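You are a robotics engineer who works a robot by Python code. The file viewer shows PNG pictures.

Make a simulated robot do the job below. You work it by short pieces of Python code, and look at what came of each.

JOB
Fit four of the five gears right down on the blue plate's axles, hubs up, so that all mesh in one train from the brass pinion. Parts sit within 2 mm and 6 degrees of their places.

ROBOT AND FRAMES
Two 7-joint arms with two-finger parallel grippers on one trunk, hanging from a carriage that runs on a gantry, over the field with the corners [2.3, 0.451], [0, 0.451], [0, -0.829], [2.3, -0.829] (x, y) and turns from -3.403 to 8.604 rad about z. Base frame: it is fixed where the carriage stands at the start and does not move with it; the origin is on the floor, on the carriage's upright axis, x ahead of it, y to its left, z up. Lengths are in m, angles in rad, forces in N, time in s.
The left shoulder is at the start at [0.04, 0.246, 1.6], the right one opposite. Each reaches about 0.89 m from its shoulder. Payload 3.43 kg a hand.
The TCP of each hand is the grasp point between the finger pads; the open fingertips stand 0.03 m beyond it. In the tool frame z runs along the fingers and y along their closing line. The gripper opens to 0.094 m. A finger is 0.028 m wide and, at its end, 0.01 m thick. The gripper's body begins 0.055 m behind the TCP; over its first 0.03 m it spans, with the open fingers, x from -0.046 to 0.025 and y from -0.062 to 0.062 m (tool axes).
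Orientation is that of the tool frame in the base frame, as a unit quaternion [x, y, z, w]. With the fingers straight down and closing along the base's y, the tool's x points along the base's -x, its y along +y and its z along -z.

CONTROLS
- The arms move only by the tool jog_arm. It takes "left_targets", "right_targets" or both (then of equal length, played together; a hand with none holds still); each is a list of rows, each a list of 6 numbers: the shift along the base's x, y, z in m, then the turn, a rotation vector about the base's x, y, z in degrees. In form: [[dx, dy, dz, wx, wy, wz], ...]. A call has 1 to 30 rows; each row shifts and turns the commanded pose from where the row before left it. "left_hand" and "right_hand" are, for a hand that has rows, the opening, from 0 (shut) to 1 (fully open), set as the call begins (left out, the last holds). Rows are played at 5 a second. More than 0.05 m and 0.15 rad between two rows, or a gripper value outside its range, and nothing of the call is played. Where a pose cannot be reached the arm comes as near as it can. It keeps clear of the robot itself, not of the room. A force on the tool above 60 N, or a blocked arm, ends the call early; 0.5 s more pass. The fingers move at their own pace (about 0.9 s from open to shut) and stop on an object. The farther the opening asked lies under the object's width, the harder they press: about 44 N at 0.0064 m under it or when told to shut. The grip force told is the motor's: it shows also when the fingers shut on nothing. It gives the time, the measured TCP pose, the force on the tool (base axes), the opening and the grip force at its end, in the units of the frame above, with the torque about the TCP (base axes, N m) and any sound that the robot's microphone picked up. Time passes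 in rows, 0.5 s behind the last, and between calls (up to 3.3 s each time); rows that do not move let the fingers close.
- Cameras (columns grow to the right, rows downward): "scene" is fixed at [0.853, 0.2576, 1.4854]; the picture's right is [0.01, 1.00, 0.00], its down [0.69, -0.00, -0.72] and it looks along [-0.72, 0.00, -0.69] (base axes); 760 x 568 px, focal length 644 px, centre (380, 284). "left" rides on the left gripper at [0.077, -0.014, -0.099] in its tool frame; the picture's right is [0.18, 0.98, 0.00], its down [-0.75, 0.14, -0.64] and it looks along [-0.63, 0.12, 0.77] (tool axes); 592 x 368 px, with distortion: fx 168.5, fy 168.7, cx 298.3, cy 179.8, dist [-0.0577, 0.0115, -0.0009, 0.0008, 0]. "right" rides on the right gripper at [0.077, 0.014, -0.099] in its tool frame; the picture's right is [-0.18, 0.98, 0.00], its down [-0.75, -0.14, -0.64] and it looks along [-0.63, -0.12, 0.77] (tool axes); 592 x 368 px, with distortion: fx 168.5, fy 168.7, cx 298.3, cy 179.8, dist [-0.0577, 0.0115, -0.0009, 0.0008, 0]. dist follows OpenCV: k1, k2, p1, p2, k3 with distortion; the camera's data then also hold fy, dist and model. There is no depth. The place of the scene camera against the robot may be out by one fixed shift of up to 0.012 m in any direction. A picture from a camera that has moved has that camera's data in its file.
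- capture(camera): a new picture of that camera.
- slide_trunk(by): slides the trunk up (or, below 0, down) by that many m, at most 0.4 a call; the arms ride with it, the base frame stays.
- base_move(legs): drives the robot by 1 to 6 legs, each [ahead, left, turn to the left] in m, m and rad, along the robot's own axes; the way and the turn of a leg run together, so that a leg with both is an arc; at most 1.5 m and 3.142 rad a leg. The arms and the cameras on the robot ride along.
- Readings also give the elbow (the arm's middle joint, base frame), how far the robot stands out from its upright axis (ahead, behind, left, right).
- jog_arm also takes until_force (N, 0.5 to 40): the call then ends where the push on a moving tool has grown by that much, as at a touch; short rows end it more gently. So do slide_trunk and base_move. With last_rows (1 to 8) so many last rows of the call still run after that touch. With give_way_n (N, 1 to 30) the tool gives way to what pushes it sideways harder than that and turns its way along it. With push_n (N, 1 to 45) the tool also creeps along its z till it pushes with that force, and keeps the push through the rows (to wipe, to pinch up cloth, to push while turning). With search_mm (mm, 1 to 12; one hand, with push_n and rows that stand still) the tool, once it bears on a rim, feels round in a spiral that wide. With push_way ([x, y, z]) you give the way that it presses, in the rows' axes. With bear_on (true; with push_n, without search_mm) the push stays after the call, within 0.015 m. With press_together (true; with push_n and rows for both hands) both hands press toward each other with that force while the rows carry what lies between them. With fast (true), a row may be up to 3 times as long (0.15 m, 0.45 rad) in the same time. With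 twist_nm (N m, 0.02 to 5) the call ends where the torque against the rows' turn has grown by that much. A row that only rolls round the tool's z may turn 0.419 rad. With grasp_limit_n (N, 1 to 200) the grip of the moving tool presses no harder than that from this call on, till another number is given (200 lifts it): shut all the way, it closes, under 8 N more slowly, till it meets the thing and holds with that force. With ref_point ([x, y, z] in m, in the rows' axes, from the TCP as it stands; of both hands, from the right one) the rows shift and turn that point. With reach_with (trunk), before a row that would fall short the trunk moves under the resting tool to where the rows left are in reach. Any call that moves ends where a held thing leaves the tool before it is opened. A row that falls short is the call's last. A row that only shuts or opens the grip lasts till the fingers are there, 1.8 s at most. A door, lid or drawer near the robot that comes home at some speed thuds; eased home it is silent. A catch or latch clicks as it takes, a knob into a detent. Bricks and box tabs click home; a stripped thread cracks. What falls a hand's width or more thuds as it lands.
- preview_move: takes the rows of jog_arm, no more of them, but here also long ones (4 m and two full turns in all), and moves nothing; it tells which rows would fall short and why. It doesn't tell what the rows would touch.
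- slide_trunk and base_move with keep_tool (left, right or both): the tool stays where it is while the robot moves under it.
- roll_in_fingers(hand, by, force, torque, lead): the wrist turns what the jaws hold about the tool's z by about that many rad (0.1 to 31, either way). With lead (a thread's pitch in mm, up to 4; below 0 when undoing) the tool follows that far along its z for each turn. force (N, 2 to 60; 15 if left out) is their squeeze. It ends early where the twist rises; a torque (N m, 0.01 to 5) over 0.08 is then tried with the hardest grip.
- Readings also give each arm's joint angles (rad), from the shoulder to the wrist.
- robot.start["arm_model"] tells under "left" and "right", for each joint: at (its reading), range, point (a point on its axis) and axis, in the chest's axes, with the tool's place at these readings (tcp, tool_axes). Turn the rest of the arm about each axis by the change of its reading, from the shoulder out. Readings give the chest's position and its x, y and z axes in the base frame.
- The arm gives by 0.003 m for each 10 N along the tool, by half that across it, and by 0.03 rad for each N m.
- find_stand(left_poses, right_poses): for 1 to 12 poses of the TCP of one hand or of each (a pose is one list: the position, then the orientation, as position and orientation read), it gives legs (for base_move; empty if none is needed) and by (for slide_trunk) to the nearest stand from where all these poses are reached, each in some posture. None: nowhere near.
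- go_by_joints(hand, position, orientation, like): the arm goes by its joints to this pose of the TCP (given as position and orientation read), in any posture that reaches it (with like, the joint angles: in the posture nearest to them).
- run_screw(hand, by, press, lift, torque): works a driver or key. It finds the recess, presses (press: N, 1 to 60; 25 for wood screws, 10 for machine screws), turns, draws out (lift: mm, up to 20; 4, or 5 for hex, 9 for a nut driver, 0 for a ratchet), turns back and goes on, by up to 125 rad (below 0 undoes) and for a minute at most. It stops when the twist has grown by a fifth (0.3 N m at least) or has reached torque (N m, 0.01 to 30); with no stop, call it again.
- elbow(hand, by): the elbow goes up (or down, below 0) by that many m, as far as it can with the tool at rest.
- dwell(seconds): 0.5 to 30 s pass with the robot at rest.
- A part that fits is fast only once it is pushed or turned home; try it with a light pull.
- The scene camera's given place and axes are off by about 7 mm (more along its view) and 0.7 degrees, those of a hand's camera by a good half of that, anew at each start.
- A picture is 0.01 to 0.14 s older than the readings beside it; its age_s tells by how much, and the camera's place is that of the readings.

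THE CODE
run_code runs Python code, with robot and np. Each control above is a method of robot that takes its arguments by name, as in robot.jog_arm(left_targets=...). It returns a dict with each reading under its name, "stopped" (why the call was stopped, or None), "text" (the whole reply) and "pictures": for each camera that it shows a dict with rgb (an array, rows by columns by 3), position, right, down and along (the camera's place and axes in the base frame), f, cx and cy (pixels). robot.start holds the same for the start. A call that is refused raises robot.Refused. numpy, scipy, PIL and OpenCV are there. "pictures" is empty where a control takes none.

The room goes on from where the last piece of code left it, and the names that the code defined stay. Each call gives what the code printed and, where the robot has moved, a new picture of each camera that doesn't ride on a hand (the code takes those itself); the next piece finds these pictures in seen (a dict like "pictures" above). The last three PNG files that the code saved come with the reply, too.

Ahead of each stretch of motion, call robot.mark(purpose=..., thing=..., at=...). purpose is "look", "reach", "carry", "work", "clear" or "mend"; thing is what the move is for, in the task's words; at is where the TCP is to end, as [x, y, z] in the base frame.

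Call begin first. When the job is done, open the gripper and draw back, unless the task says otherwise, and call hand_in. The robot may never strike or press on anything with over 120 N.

Request:
begin()

```text
The code runs in /workdir/runs/start0.
clock: 0.0
left_position: [0.2136, 0.3293, 1.1433]
left_orientation: [0.0, 1.0, -0.001, 0.0]
left_wrist_force: [-0.1, -0.5, -0.4]
left_torque: [0.0, -0.02, 0.03]
left_finger_gap: 0.0939
left_finger_force: 0.0
left_joint angles: [-0.618, -0.01, 0.155, 2.34, 0.487, -1.747, -0.613]
left_elbow: [-0.1303, 0.2465, 1.3069]
right_position: [0.3892, 0.0456, 1.0612]
right_orientation: [0.0, 1.0, 0.0, 0.0]
right_wrist_force: [0.1, 0.7, 0.4]
right_torque: [0.0, 0.02, -0.03]
right_finger_gap: 0.0942
right_finger_force: 0.1
right_joint angles: [0.143, -0.119, -0.679, 1.412, -0.045, -1.599, 0.733]
right_elbow: [0.1113, -0.1891, 1.2726]
trunk travel left (down, up): [-0.753, 0.028]
robot x, y, heading: [0.0021, -0.0028, -0.001]
stands out: [0.444, 0.2, 0.391, 0.31]
chest position: [0.0012, 0.0, 1.6008]
chest axes: [[1.0, 0.0, 0.0], [0.0, 1.0, 0.0], [0.0, 0.0, 1.0]]
at 0 s; pictures: scene
```

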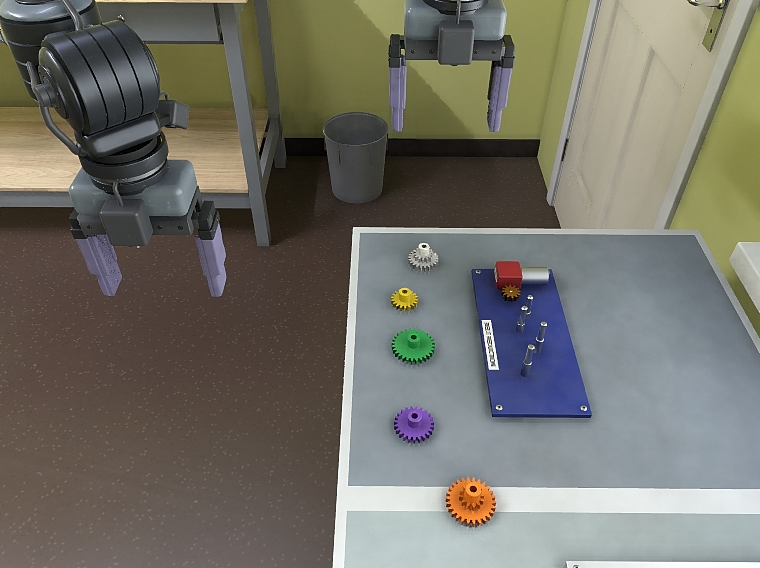

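```python
from PIL import Image
import cv2
s=robot.start
print({k:v for k,v in s.items() if k not in('pictures','text')})
p=s['pictures']['scene']
print({k:v for k,v in p.items() if k!='rgb'})
im=Image.fromarray(p['rgb'])
im.crop((450,240,610,430)).resize((960,1140),Image.LANCZOS).save('a.png')
im.crop((370,230,530,540)).resize((640,1240),Image.LANCZOS).save('b.png')
r=robot.capture(camera='left');pl=r['pictures']['left']
print({k:v for k,v in pl.items() if k!='rgb'})
r=robot.capture(camera='right');pr=r['pictures']['right']
Image.fromarray(np.vstack([pl['rgb'],pr['rgb']])).resize((1184,1472),Image.LANCZOS).save('c.png')
```

```text
{'stopped': None, 'clock': 0.0, 'left_position': [0.2136, 0.3293, 1.1433], 'left_orientation': [0.0, 1.0, -0.001, 0.0], 'left_wrist_force': [-0.1, -0.5, -0.4], 'left_torque': [0.0, -0.02, 0.03], 'left_finger_gap': 0.0939, 'left_finger_force': 0.0, 'left_joint angles': [-0.618, -0.01, 0.155, 2.34, 0.487, -1.747, -0.613], 'left_elbow': [-0.1303, 0.2465, 1.3069], 'right_position': [0.3892, 0.0456, 1.0612], 'right_orientation': [0.0, 1.0, 0.0, 0.0], 'right_wrist_force': [0.1, 0.7, 0.4], 'right_torque': [0.0, 0.02, -0.03], 'right_finger_gap': 0.0942, 'right_finger_force': 0.1, 'right_joint angles': [0.143, -0.119, -0.679, 1.412, -0.045, -1.599, 0.733], 'right_elbow': [0.1113, -0.1891, 1.2726], 'trunk travel left (down, up)': [-0.753, 0.028], 'robot x, y, heading': [0.0021, -0.0028, -0.001], 'stands out': [0.444, 0.2, 0.391, 0.31], 'chest position': [0.0012, 0.0, 1.6008], 'chest axes': [[1.0, 0.0, 0.0], [0.0, 1.0, 0.0], [0.0, 0.0, 1.0]], 'arm_model': {'left': {'at': [-0.61854, -0.00977, 0.15603, 2.34118, 0.48677, -1.7476, -0.61331], 'range': [[-1.15192, 2.96706], [-0.40143, 2.56563], [-2.56563, 2.56563], [0.03491, 2.51327], [-1.46608, 1.46608], [-2.00713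, 2.00713], [-3.00197, 3.00197]], 'point': [[0.04, 0.1732, 0.0], [0.04, 0.2462, 0.0], [-0.0189, 0.2452, -0.0828], [-0.1313, 0.2478, -0.294], [0.1508, 0.2844, -0.2807], [0.2137, 0.3287, -0.267], [0.2137, 0.3287, -0.322]], 'axis': [[0.0, -1.0, 0.0], [0.8147, 0.0, -0.5798], [0.5798, 0.0097, 0.8147], [0.1321, -0.9878, -0.0823], [-0.1439, -0.1012, 0.9844], [0.5756, -0.8177, 0.0], [0.0, 0.0, 1.0]], 'slides': [False, False, False, False, False, False, False], 'tcp': [0.2137, 0.3287, -0.457], 'tool_axes': [[-1.0, -0.0001, 0.0], [-0.0001, 1.0, 0.0], [0.0, 0.0, -1.0]]}, 'right': {'at': [0.14382, -0.11886, -0.67893, 1.41232, -0.04485, -1.59855, 0.73251], 'range': [[-1.15192, 2.96706], [-0.40143, 2.56563], [-2.56563, 2.56563], [0.03491, 2.51327], [-1.46608, 1.46608], [-2.00713, 2.00713], [-3.00197, 3.00197]], 'point': [[0.04, -0.1732, 0.0], [0.04, -0.2462, 0.0], [0.0545, -0.2341, -0.0999], [0.112, -0.1865, -0.3271], [0.3312, -0.0064, -0.3505], [0.3893, 0.0459, -0.3484], [0.3893, 0.0459, -0.4034]], 'axis': [[0.0, -1.0, 0.0], [-0.9897, 0.0, -0.1433], [0.1423, 0.1185, -0.9827], [0.6347, -0.7727, -0.0013], [0.0206, 0.0186, -0.9996], [0.6687, -0.7435, 0.0], [0.0, 0.0, -1.0]], 'slides': [False, False, False, False, False, False, False], 'tcp': [0.3893, 0.0459, -0.5384], 'tool_axes': [[-1.0, 0.0001, 0.0], [0.0001, 1.0, 0.0], [0.0, 0.0, -1.0]]}}}
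{'position': array([0.853 , 0.2576, 1.4854]), 'right': array([0.0059, 1.    , 0.    ]), 'down': array([ 0.6933, -0.0041, -0.7206]), 'along': array([-0.7206,  0.0042, -0.6933]), 'f': 643.9, 'cx': 380.0, 'cy': 284.0, 'age_s': 0.08}
{'position': array([0.1362, 0.3134, 1.2417]), 'right': array([-1.844e-01,  9.829e-01, -6.000e-04]), 'down': array([0.7538, 0.1418, 0.6416]), 'along': array([ 0.6307,  0.1178, -0.767 ]), 'f': 168.5, 'cx': 298.3, 'cy': 179.8, 'fy': 168.7, 'dist': array([-0.0577,  0.0115, -0.0009,  0.0008,  0.    ]), 'model': 'radial', 'age_s': 0.026}
at 0 s; pictures: a.png, b.png, c.png
```

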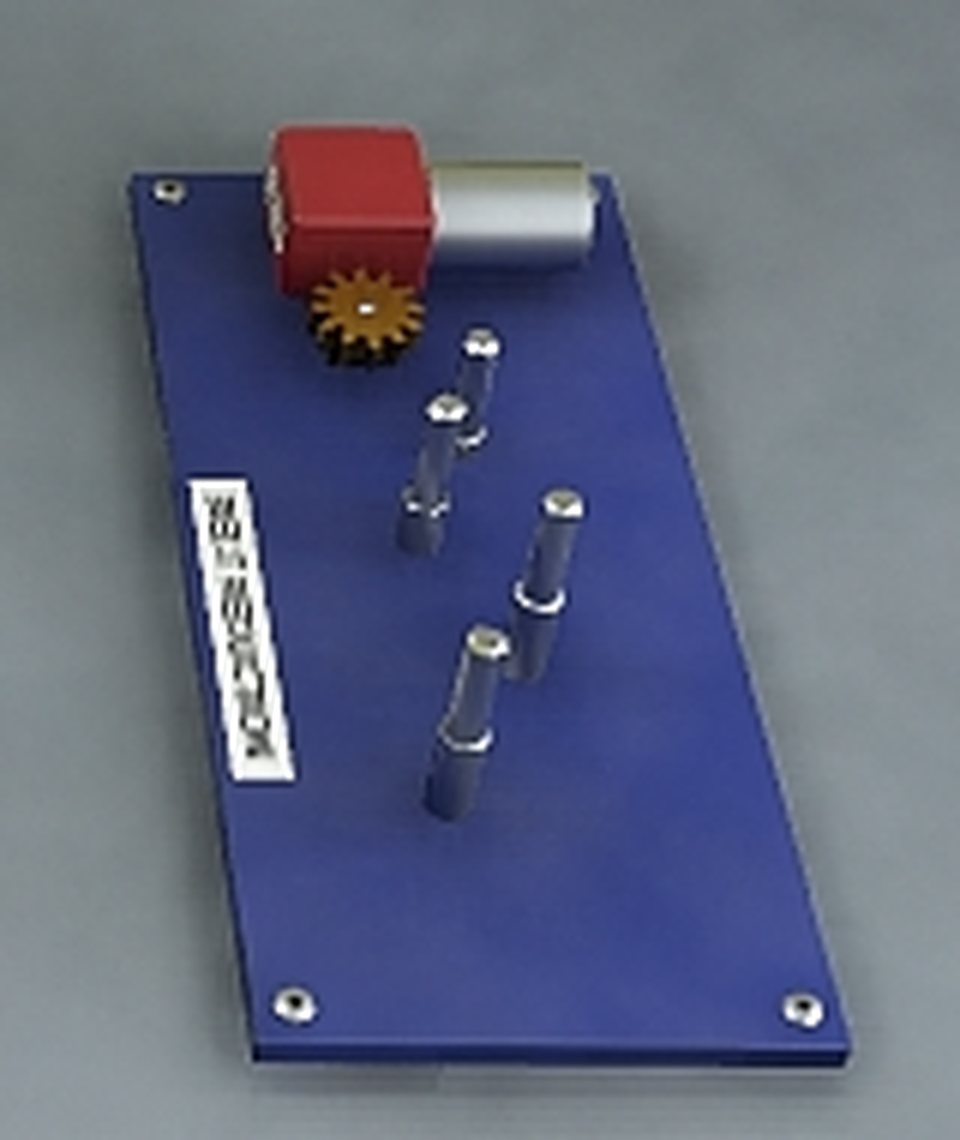

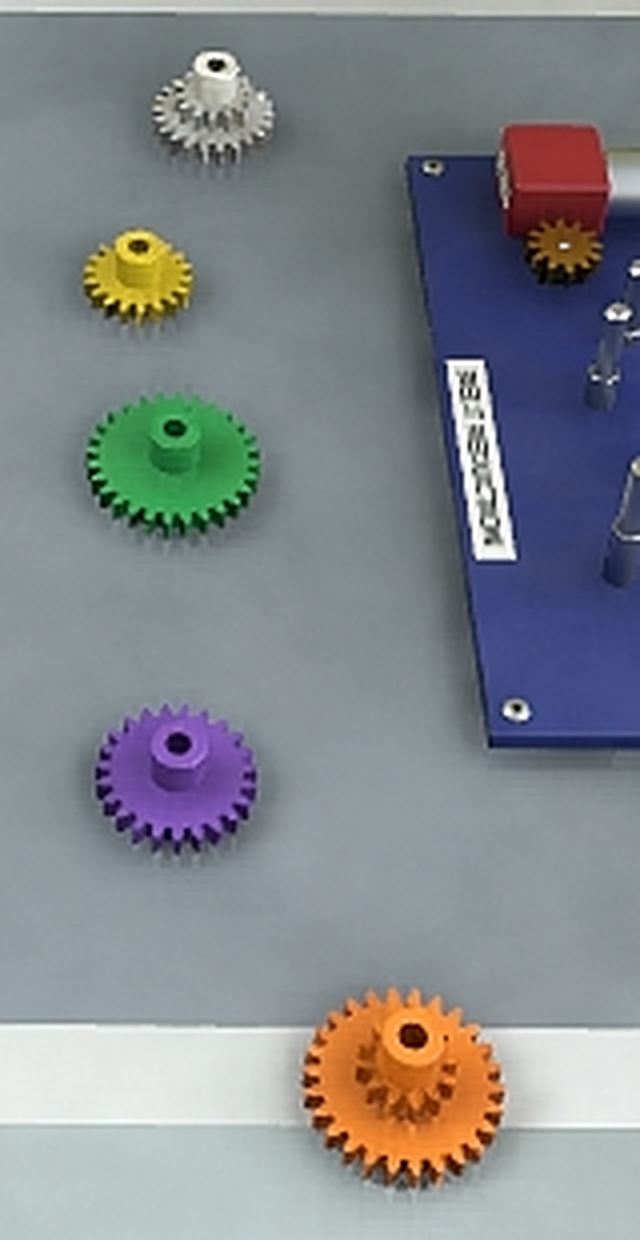

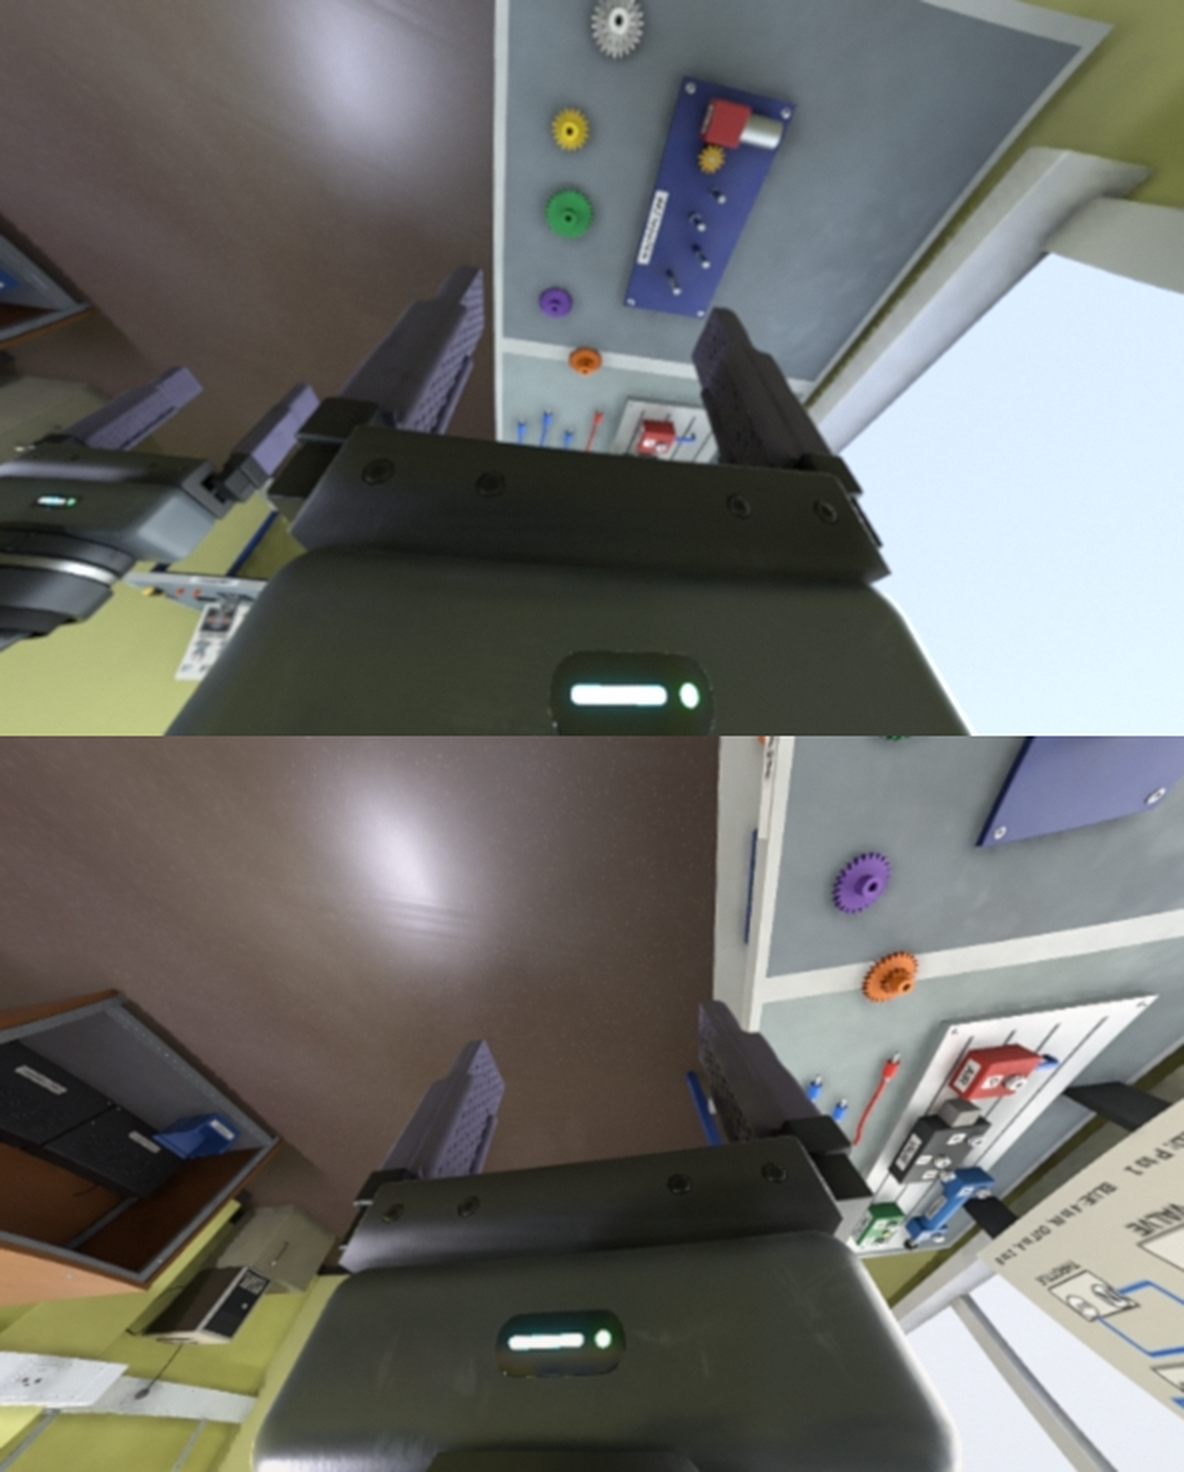

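```python
from scipy.spatial.transform import Rotation as R
from scipy.optimize import least_squares
from PIL import ImageDraw
def Kd(p):
    K=np.array([[p['f'],0,p['cx']],[0,p.get('fy',p['f']),p['cy']],[0,0,1.]])
    d=np.array(p.get('dist',np.zeros(5)),float)
    return K,d
def Rm(p):
    M=np.array([p['right'],p['down'],p['along']],float)
    u,_,v=np.linalg.svd(M); return u@v
def ray(p,uv):
    K,d=Kd(p)
    n=cv2.undistortPointsIter(np.array([[uv]],float),K,d,None,None,(cv2.TERM_CRITERIA_COUNT|cv2.TERM_CRITERIA_EPS,100,1e-9))[0,0]
    v=Rm(p).T@np.array([n[0],n[1],1]); return np.array(p['position'],float),v/np.linalg.norm(v)
def proj(p,X):
    K,d=Kd(p); X=np.atleast_2d(X)
    c=(X-p['position'])@Rm(p).T
    x=c[:,0]/c[:,2];y=c[:,1]/c[:,2];r2=x*x+y*y
    k=1+d[0]*r2+d[1]*r2**2+d[4]*r2**3
    xd=x*k+2*d[2]*x*y+d[3]*(r2+2*x*x); yd=y*k+d[2]*(r2+2*y*y)+2*d[3]*x*y
    return np.c_[K[0,0]*xd+K[0,2],K[1,1]*yd+K[1,2]]
def onz(p,uv,z):
    o,v=ray(p,uv); return o+v*(z-o[2])/v[2]
def tri(obs):
    A=np.zeros((3,3));b=np.zeros(3)
    for p,uv in obs:
        o,v=ray(p,uv);M=np.eye(3)-np.outer(v,v);A+=M;b+=M@o
    X=np.linalg.solve(A,b)
    return X,[np.round(proj(p,X)[0]-uv,1) for p,uv in obs]
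def zoom(p,box,k,name=None,grid=10,pts=None):
    im=Image.fromarray(p['rgb']).crop(box).resize(((box[2]-box[0])*k,(box[3]-box[1])*k),Image.BICUBIC)
    d=ImageDraw.Draw(im)
    if grid:
        for x in range(-(-box[0]//grid)*grid,box[2],grid):
            X=(x-box[0]+.5)*k; d.line([X,0,X,8],fill='red'); d.text((X+2,8),str(x),fill='red')
        for y in range(-(-box[1]//grid)*grid,box[3],grid):
            Y=(y-box[1]+.5)*k; d.line([0,Y,8,Y],fill='red'); d.text((10,Y-4),str(y),fill='red')
    if pts is not None:
        for q in pts:
            X=(q[0]-box[0]+.5)*k;Y=(q[1]-box[1]+.5)*k
            d.ellipse([X-1.2,Y-1.2,X+1.2,Y+1.2],fill='red')
    if name: im.save(name)
    return im
S0=p;L0=pl;R0=pr
zoom(L0,(255,0,405,195),7,'a.png')
zoom(S0,(490,275,560,385),12,'b.png')
ims=[zoom(S0,(x-32,y-32,x+32,y+32),8) for x,y in[(423,257),(404,299),(414,346),(414,425),(471,502),(511,292)]]
W=Image.new('RGB',(1536,1024))
for i,m in enumerate(ims): W.paste(m,((i%3)*512,(i//3)*512))
W.save('c.png')
```

```text
at 0 s; pictures: a.png, b.png, c.png
```

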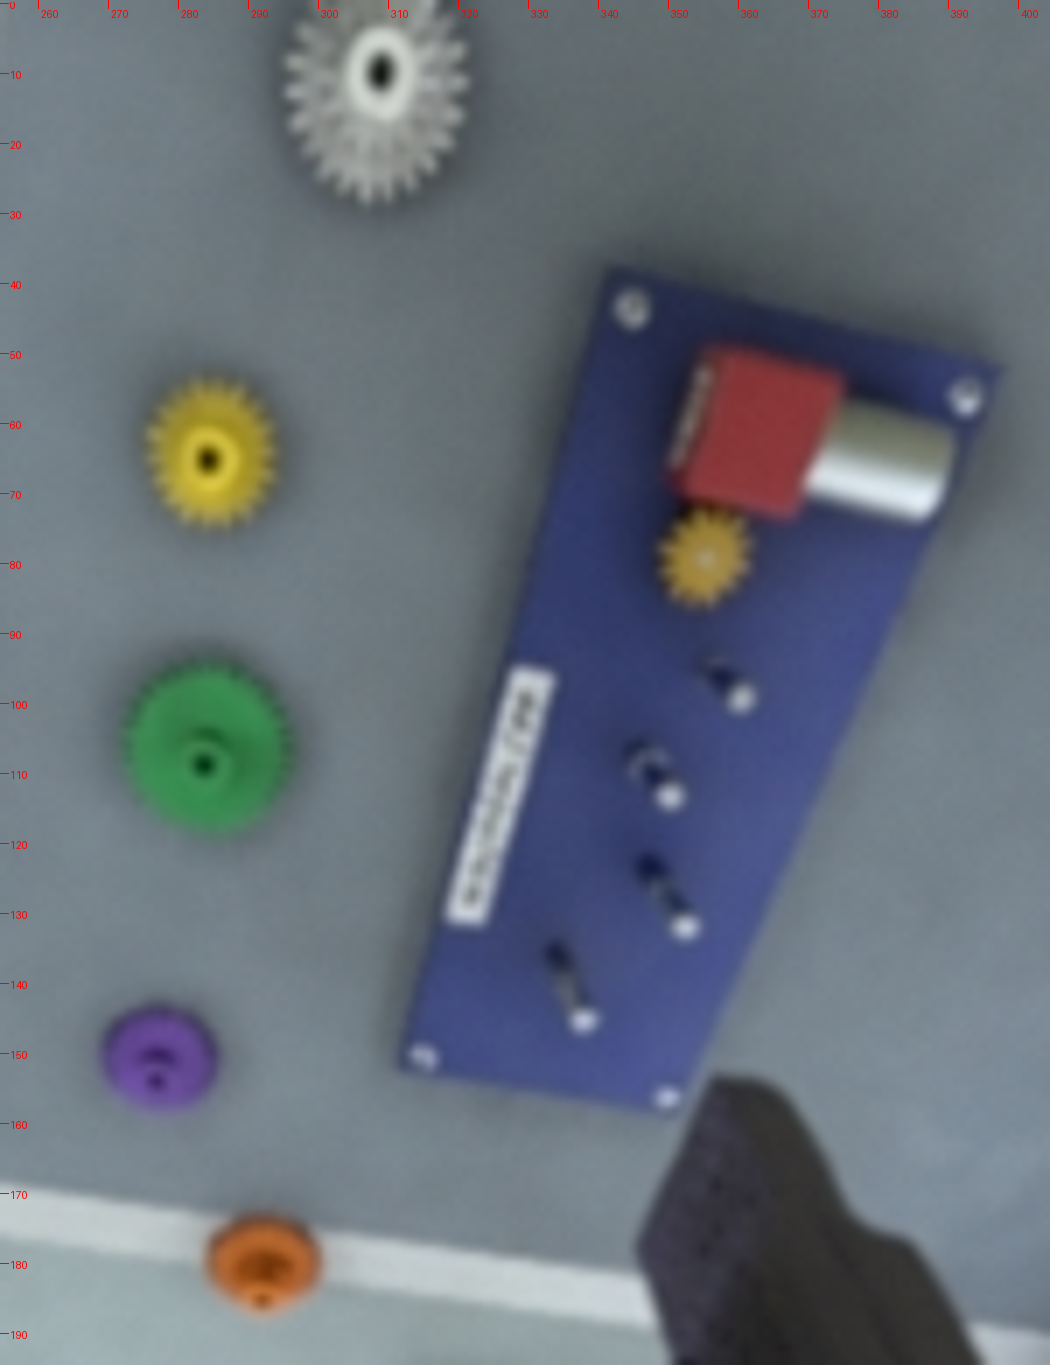

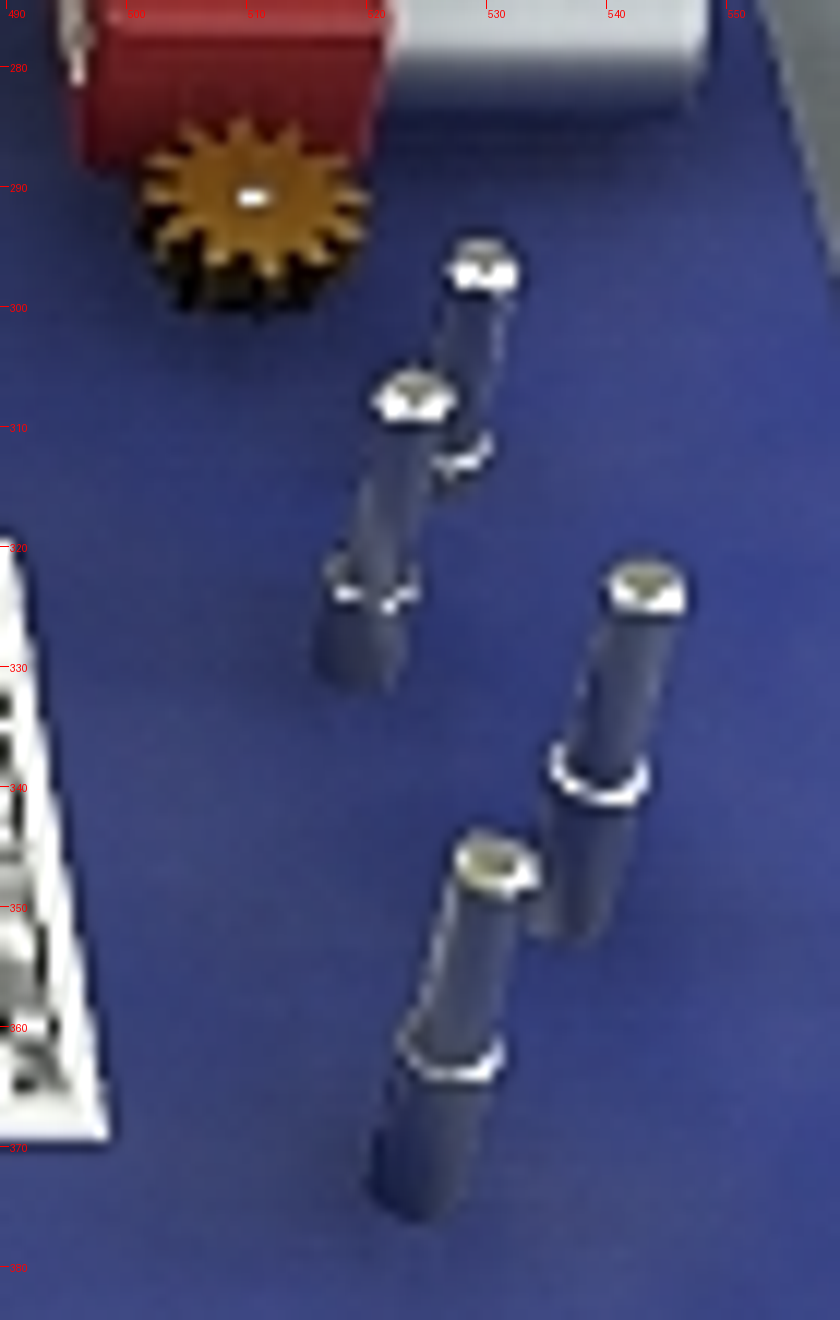

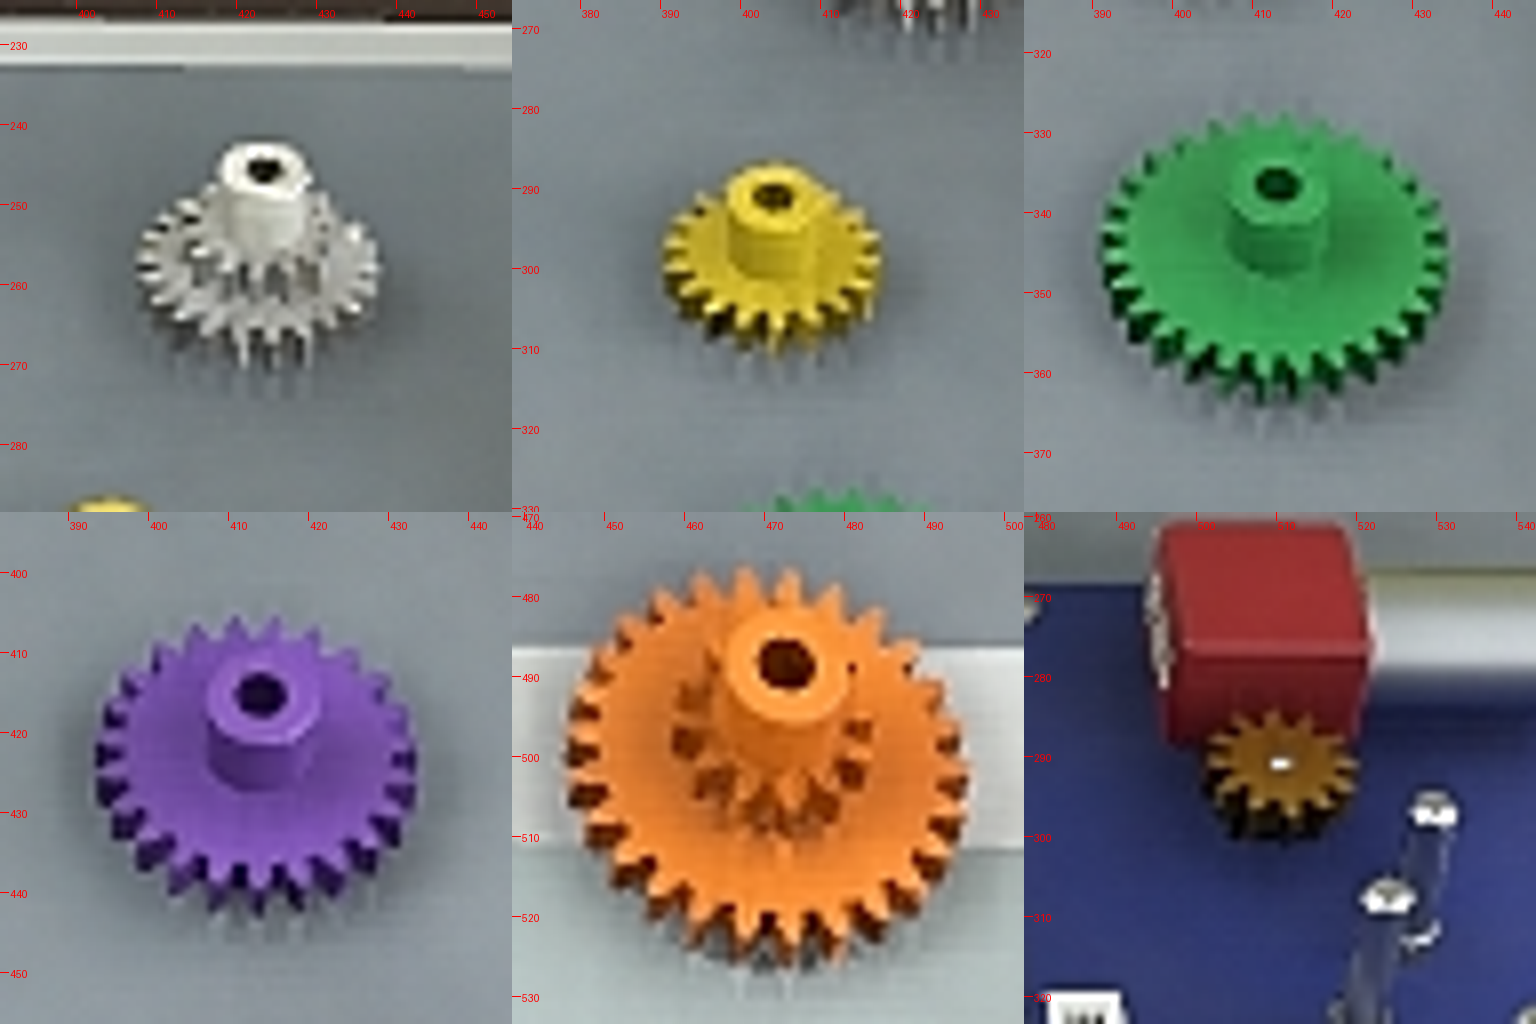

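```python
def zl(x,y): return (255+x/7-.5,y/7-.5)
def zs(x,y): return (490+x/12-.5,275+y/12-.5)
cs=[(423,257),(404,299),(414,346),(414,425),(471,502),(511,292)]
def zc(x,y):
    i=int(x//512)+3*int(y//512); return (cs[i][0]-32+(x%512)/8-.5,cs[i][1]-32+(y%512)/8-.5)
F={'white':(zc(264,170),zl(381,73)),'yellow':(zc(773,196),zl(208,460)),'green':(zc(1278,184),zl(204,765)),'purple':(zc(263,696),zl(157,1081)),'orange':(zc(787,664),zl(263,1300)),
'pin':(zs(254,197),zl(706,558)),'a1':(zs(484,260),zl(742,698)),'a2':(zs(415,390),zl(670,796)),'a3':(zs(647,582),zl(685,927)),'a4':(zs(494,859),zl(584,1021)),
's1':((450+170/6-.5,240+189/6-.5),zl(632,308)),'s3':((450+295/6-.5,240+1003/6-.5),zl(424,1057)),'s4':((450+802/6-.5,240+1008/6-.5),zl(668,1098))}
P0={}
for k,(a,b) in F.items():
    X,e=tri([(S0,a),(L0,b)]);P0[k]=X;print(k,np.round(X,4),e)
for a,b in [('pin','a1'),('a1','a2'),('a2','a3'),('a3','a4'),('a1','a3'),('a2','a4'),('pin','a2')]:
    print(a,b,np.linalg.norm((P0[a]-P0[b])[:2])*1000)
for k,w in dict(white=(135,383),yellow=(662,882),green=(1100,1450),purple=(95,418),orange=(566,968),pin=(1204,1359)).items():
    X=P0[k]-[0,0,{'white':.022,'orange':.022,'pin':0}.get(k,.012)]
    d=(X-S0['position'])@S0['along'];print(k,(w[1]-w[0])/8*d/643.9*1000)
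```

```text
white [0.0858 0.3264 0.8302] [array([-2.4, -0.1]), array([2. , 0.8])]
yellow [0.1787 0.2939 0.8226] [array([-2.1, -0.2]), array([1.4, 0.5])]
green [0.268  0.3041 0.8228] [array([-1.8, -0.1]), array([1. , 0.3])]
purple [0.3968 0.3009 0.8229] [array([-1.2, -0.1]), array([0.5, 0.1])]
orange [0.4992 0.3612 0.8323] [array([-0.6,  0. ]), array([0.2, 0. ])]
pin [0.1753 0.4523 0.8172] [array([-1.7,  0.4]), array([1.1, 0.3])]
a1 [0.2088 0.4716 0.8396] [array([-1.5,  0.4]), array([1. , 0.2])]
a2 [0.2403 0.4565 0.8503] [array([-1.7,  0.4]), array([1. , 0.3])]
a3 [0.279  0.4743 0.8599] [array([-1.5,  0.4]), array([0.8, 0.2])]
a4 [0.3195 0.4508 0.8611] [array([-1.1,  0.3]), array([0.5, 0.2])]
s1 [0.1184 0.4106 0.8051] [array([-2.3,  0.3]), array([1.6, 0.4])]
s3 [0.374  0.4093 0.8078] [array([-1.1,  0.1]), array([0.5, 0.1])]
s4 [0.3746 0.5177 0.806 ] [array([-0.4,  0.1]), array([0.1, 0. ])]
pin a1 38.67740122930186
a1 a2 34.994300545492294
a2 a3 42.60738534194183
a3 a4 46.85143211517417
a1 a3 70.27788022164256
a2 a4 79.40502581792664
pin a2 65.1834868345979
white 49.23446442126715
yellow 40.741174369491645
green 60.43375588835173
purple 49.94634713526933
orange 56.453856619629
pin 28.658611589121605
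at 0 s; pictures: none, as the robot has not moved
```

```python
from scipy.ndimage import map_coordinates
def rect(p,c,half=.035,n=500):
    g=np.linspace(-half,half,n);Y,X=np.meshgrid(g,g) # rows=x (down), cols=y (right)
    uv=proj(p,np.c_[X.ravel()+c[0],Y.ravel()+c[1],np.full(n*n,c[2])]).astype(np.float32)
    return cv2.remap(p['rgb'],uv[:,0].reshape(n,n),uv[:,1].reshape(n,n),cv2.INTER_CUBIC)
def ring(p,c,r,n=720):
    a=np.arange(n)*2*np.pi/n
    uv=proj(p,np.c_[c[0]+r*np.cos(a),c[1]+r*np.sin(a),np.full(n,c[2])])
    return np.stack([map_coordinates(p['rgb'][...,i].astype(float),[uv[:,1],uv[:,0]],order=3) for i in range(3)],1)
W=Image.new('RGB',(2000,1000))
items=[('white',.022,.0228),('white',.012,.0148),('yellow',.013,.0188),('green',.013,.0288),('purple',.013,.0238),('orange',.022,.0268),('orange',.012,.0128),('pin',0,.0128)]
for i,(k,dz,r) in enumerate(items):
    c=onz(S0,F[k][0],P0[k][2])-[0,0,dz]
    W.paste(Image.fromarray(rect(S0,c)),((i%4)*500,(i//4)*500))
    f=np.fft.rfft(ring(S0,c,r),axis=0);m=np.abs(f).sum(1);m[:9]=0
    o=np.argsort(-m)[:3];print(k,o,np.round(m[o]))
W.save('a.png')
q=[0,1,0,0]
print(robot.find_stand(left_poses=[[.5,.361,.85]+q,[.5,.361,.93]+q,[.086,.326,.85]+q,[.086,.326,.94]+q,[.21,.47,.855]+q,[.32,.45,.94]+q]))
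```

```text
white [23 24 10] [33309. 33253. 17894.]
white [15 16 13] [21891. 21476. 21472.]
yellow [19 18 20] [49125. 28128. 26362.]
green [29 30 28] [37825. 24335. 23868.]
purple [24 23 25] [28663. 27996. 15248.]
orange [27 26 28] [37406. 32422. 23372.]
orange [13 12 14] [21030. 14742. 12793.]
pin [12 11 13] [44878. 13966.  5169.]
{'stopped': None, 'text': 'legs: [[0.075, 0.0, 0.0]]\nby: -0.2', 'legs': [[0.075, 0.0, 0.0]], 'by': -0.2, 'pictures': {}}
at 0 s; pictures: scene, a.png
```

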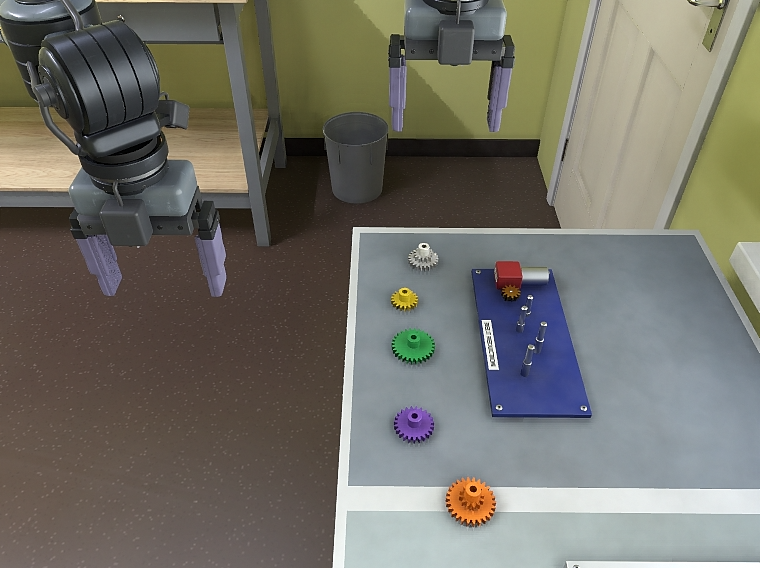

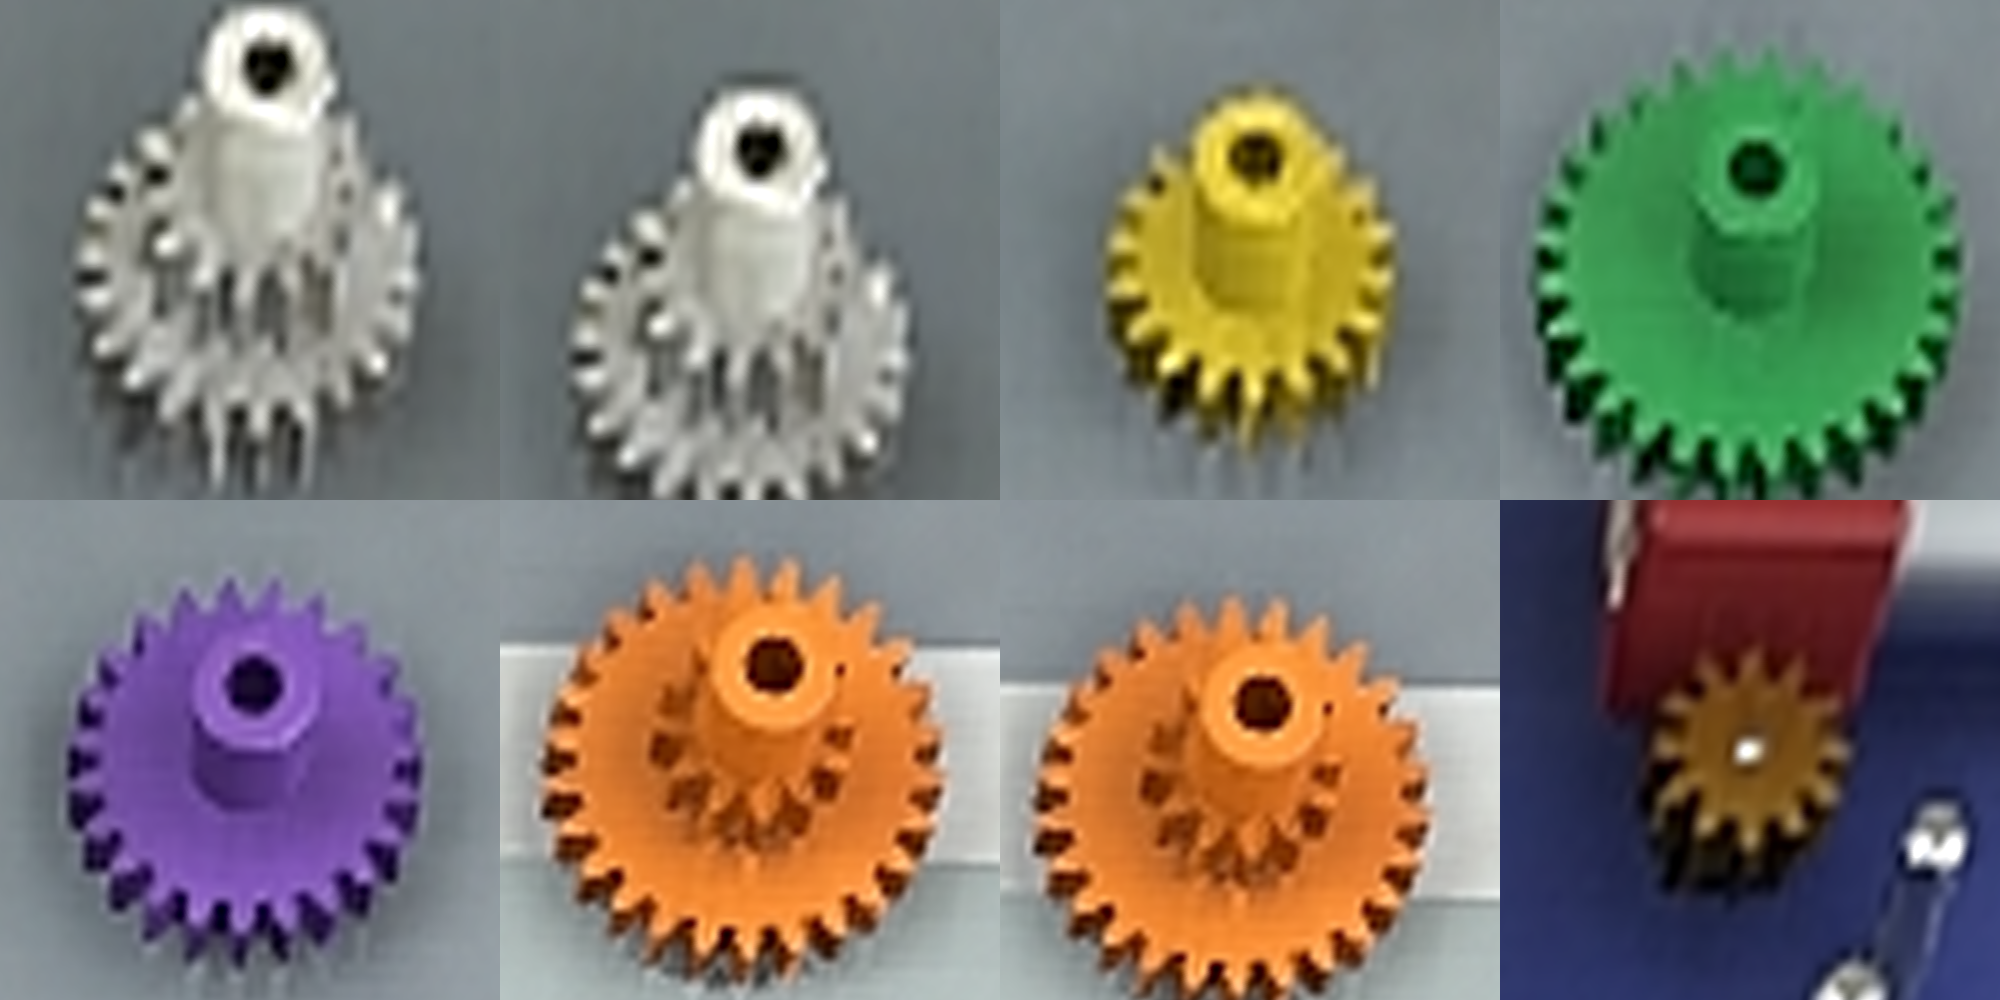

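```python
def outline(N,ph):
    r=N*.001;pts=[]
    prof=[(r-.0025,.0019),(r,.00135),(r+.002,.0005)]
    for i in range(N):
        a=ph+i*2*np.pi/N
        for rr,w in prof: pts.append((rr,a-w/rr))
        for rr,w in prof[::-1]: pts.append((rr,a+w/rr))
    pts=np.array(pts);return np.c_[pts[:,0]*np.cos(pts[:,1]),pts[:,0]*np.sin(pts[:,1])]
def circ(r,n=32):
    a=np.arange(n)*2*np.pi/n;return np.c_[r*np.cos(a),r*np.sin(a)]
SS=6
def render(p,box,c,parts,sig,Rg=np.eye(3)):
    # parts: list (outline,z0,z1) bottom to top; c = origin
    h,w=box[3]-box[1],box[2]-box[0]
    lab=np.zeros((h*SS,w*SS),np.int32);feats=[{}]
    def px(o,z):
        X=np.c_[o,np.full(len(o),z)]@Rg.T+c
        return np.round(((proj(p,X)-[box[0],box[1]]+.5)*SS-.5)*16).astype(np.int32)
    cam=Rg.T@(p['position']-c)
    for j,(o,z0,z1) in enumerate(parts):
        T=px(o,z1)
        if z1>z0:
            B=px(o,z0);o2=np.roll(o,-1,0);m=(o+o2)/2;e=o2-o;n=np.c_[e[:,1],-e[:,0]];n/=np.linalg.norm(n,axis=1)[:,None]
            rr=np.linalg.norm(m,axis=1);vis=((cam[:2]-m)*n).sum(1)>0
            for i in np.argsort(-np.linalg.norm(cam[:2]-m,axis=1)):
                if not vis[i]: continue
                k=(i+1)%len(o)
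                f={(j,'s'):1,(j,'nx'):n[i,0],(j,'ny'):n[i,1]}
                if len(o)>32:f[(j,'r')]=(rr[i]-rr.mean())/.002
                feats.append(f);cv2.fillConvexPoly(lab,np.array([B[i],B[k],T[k],T[i]]),len(feats)-1,8,4)
        feats.append({(j,'t'):1});cv2.fillPoly(lab,[T],len(feats)-1,8,4)
    keys=sorted({k for f in feats for k in f});out=[]
    def dn(a): return cv2.GaussianBlur(cv2.resize(a,(w,h),interpolation=cv2.INTER_AREA),(0,0),sig)
    for k in keys: out.append(dn(np.array([f.get(k,0) for f in feats],np.float32)[lab]))
    bg=dn((lab==0).astype(np.float32));yy,xx=np.mgrid[:h,:w];xx=xx/w-.5;yy=yy/h-.5
    t0=out[keys.index((0,'t'))]
    out+=[bg,bg*xx,bg*yy,bg*cv2.GaussianBlur(1-bg,(0,0),3),bg*yy*cv2.GaussianBlur(1-bg,(0,0),3),t0*xx,t0*yy]
    return np.stack(out,-1)
def resid(p,box,A,mask=None,ret=False):
    I=p['rgb'][box[1]:box[3],box[0]:box[2]].astype(float);a=A.reshape(-1,A.shape[-1]).astype(float);b=I.reshape(-1,3)
    wv=np.ones(len(a)) if mask is None else mask.ravel().astype(float)
    aw=a*wv[:,None];co=np.linalg.solve(aw.T@a+1e-3*np.eye(a.shape[1]),aw.T@b)
    if ret:return I,(a@co).reshape(I.shape)
    return ((a@co-b)*wv[:,None]).ravel()
def gn(f,x,st,it=12):
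    x=np.array(x,float);st=np.array(st,float);r=f(x);lam=1e-3
    for _ in range(it):
        J=np.stack([(f(x+np.eye(len(x))[i]*st)-f(x-np.eye(len(x))[i]*st))/2 for i in range(len(x))],1)
        H=J.T@J;ok=False
        for t in range(4):
            d=-np.linalg.solve(H+lam*np.diag(np.diag(H))+1e-9*np.eye(len(x)),J.T@r);r2=f(x+d*st)
            if r2@r2<r@r: x=x+d*st;r=r2;ok=True;lam/=3;break
            lam=lam*10+.01
        if not ok or np.abs(d).max()<.03:break
    return x,np.sqrt(np.mean(r**2))
def gparts(N,ph,N2=0,ph2=0,hh=.015,t=.008,t2=.010,rh=.009,rb=.004):
    ps=[]
    if N2: ps=[(outline(N,ph),-hh-t2-t,-hh-t2),(outline(N2,ph2),-hh-t2,-hh)]
    else: ps=[(outline(N,ph),-hh-t,-hh)]
    return ps+[(circ(rh),-hh,0),(circ(rb),0,0)]
def side(I,M,k=6):
    return Image.fromarray(np.clip(np.vstack([I,M]),0,255).astype(np.uint8)).resize((I.shape[1]*k,I.shape[0]*2*k),Image.BICUBIC)
import time;t0=time.time()
G0={};W=Image.new('RGB',(1920,768))
for i,(k,Ns,N2s) in enumerate([('white',[21,22,23,24],[13,14,15,16]),('yellow',[17,18,19],[0]),('green',[27,28,29],[0]),('purple',[22,23,24],[0]),('orange',[25,26,27],[11,12,13])]):
    c=onz(S0,F[k][0],P0[k][2]);box=(cs[i][0]-30,cs[i][1]-(20 if k=='white' else 30),cs[i][0]+30,cs[i][1]+27)
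    sc=[]
    for N in Ns:
        sc.append(min((np.std(resid(S0,box,render(S0,box,c,gparts(N,f*2*np.pi/N,N2s[min(1,len(N2s)-1)]),.5))),N,f*2*np.pi/N) for f in np.arange(8)/8))
    _,N,ph=min(sc);print(k,np.round(sc,2).tolist());N2=0;ph2=0
    if N2s[0]:
        sc=[min((np.std(resid(S0,box,render(S0,box,c,gparts(N,ph,n2,f*2*np.pi/n2),.5))),n2,f*2*np.pi/n2) for f in np.arange(8)/8) for n2 in N2s]
        _,N2,ph2=min(sc);print('  ',np.round(sc,2).tolist())
    A=lambda x:render(S0,box,np.array([x[0],x[1],c[2]]),gparts(N,x[2],N2,x[3],x[4],x[5],x[6],x[7],x[8]),.5)
    x,e=gn(lambda x:resid(S0,box,A(x)),[c[0],c[1],ph,ph2,.015,.008,.01,.009,.004],[3e-4,3e-4,.015,.02,5e-4,5e-4,5e-4,3e-4,3e-4])
    print('  ',N,N2,np.round(x,4),round(e,2));G0[k]=(N,N2,x)
    W.paste(side(*resid(S0,box,A(x),ret=True)),(i*384,0))
W.save('a.png');print(time.time()-t0)
```

```text
white [[16.09, 21.0, 0.07], [16.19, 22.0, 0.07], [16.94, 23.0, 0.2], [17.04, 24.0, 0.13]]
   [[15.37, 13.0, 0.42], [15.4, 14.0, 0.34], [15.88, 15.0, 0.1], [15.89, 16.0, 0.0]]
   21 13 [0.0864 0.33   0.0881 0.3931 0.0149 0.0079 0.0097 0.0082 0.0036] 14.36
yellow [[12.31, 17.0, 0.05], [11.84, 18.0, 0.04], [13.91, 19.0, 0.0]]
   18 0 [0.1798 0.2972 0.029  0.     0.0138 0.0069 0.01   0.0084 0.0038] 10.63
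green [[13.76, 27.0, 0.12], [10.94, 28.0, 0.11], [14.89, 29.0, 0.11]]
   28 0 [0.2685 0.3065 0.115  0.     0.0145 0.0074 0.01   0.0091 0.0037] 10.65
purple [[13.0, 22.0, 0.25], [11.27, 23.0, 0.24], [15.04, 24.0, 0.2]]
   23 0 [0.3968 0.302  0.2426 0.     0.0145 0.0074 0.01   0.0087 0.0039] 9.97
orange [[24.54, 25.0, 0.03], [21.78, 26.0, 0.0], [26.87, 27.0, 0.0]]
   [[22.37, 11.0, 0.07], [21.58, 12.0, 0.07], [22.11, 13.0, 0.36]]
   26 12 [0.4993 0.3616 0.0153 0.0578 0.0142 0.0077 0.0102 0.0085 0.0039] 20.52
11.939860343933105
at 0 s; pictures: a.png
```

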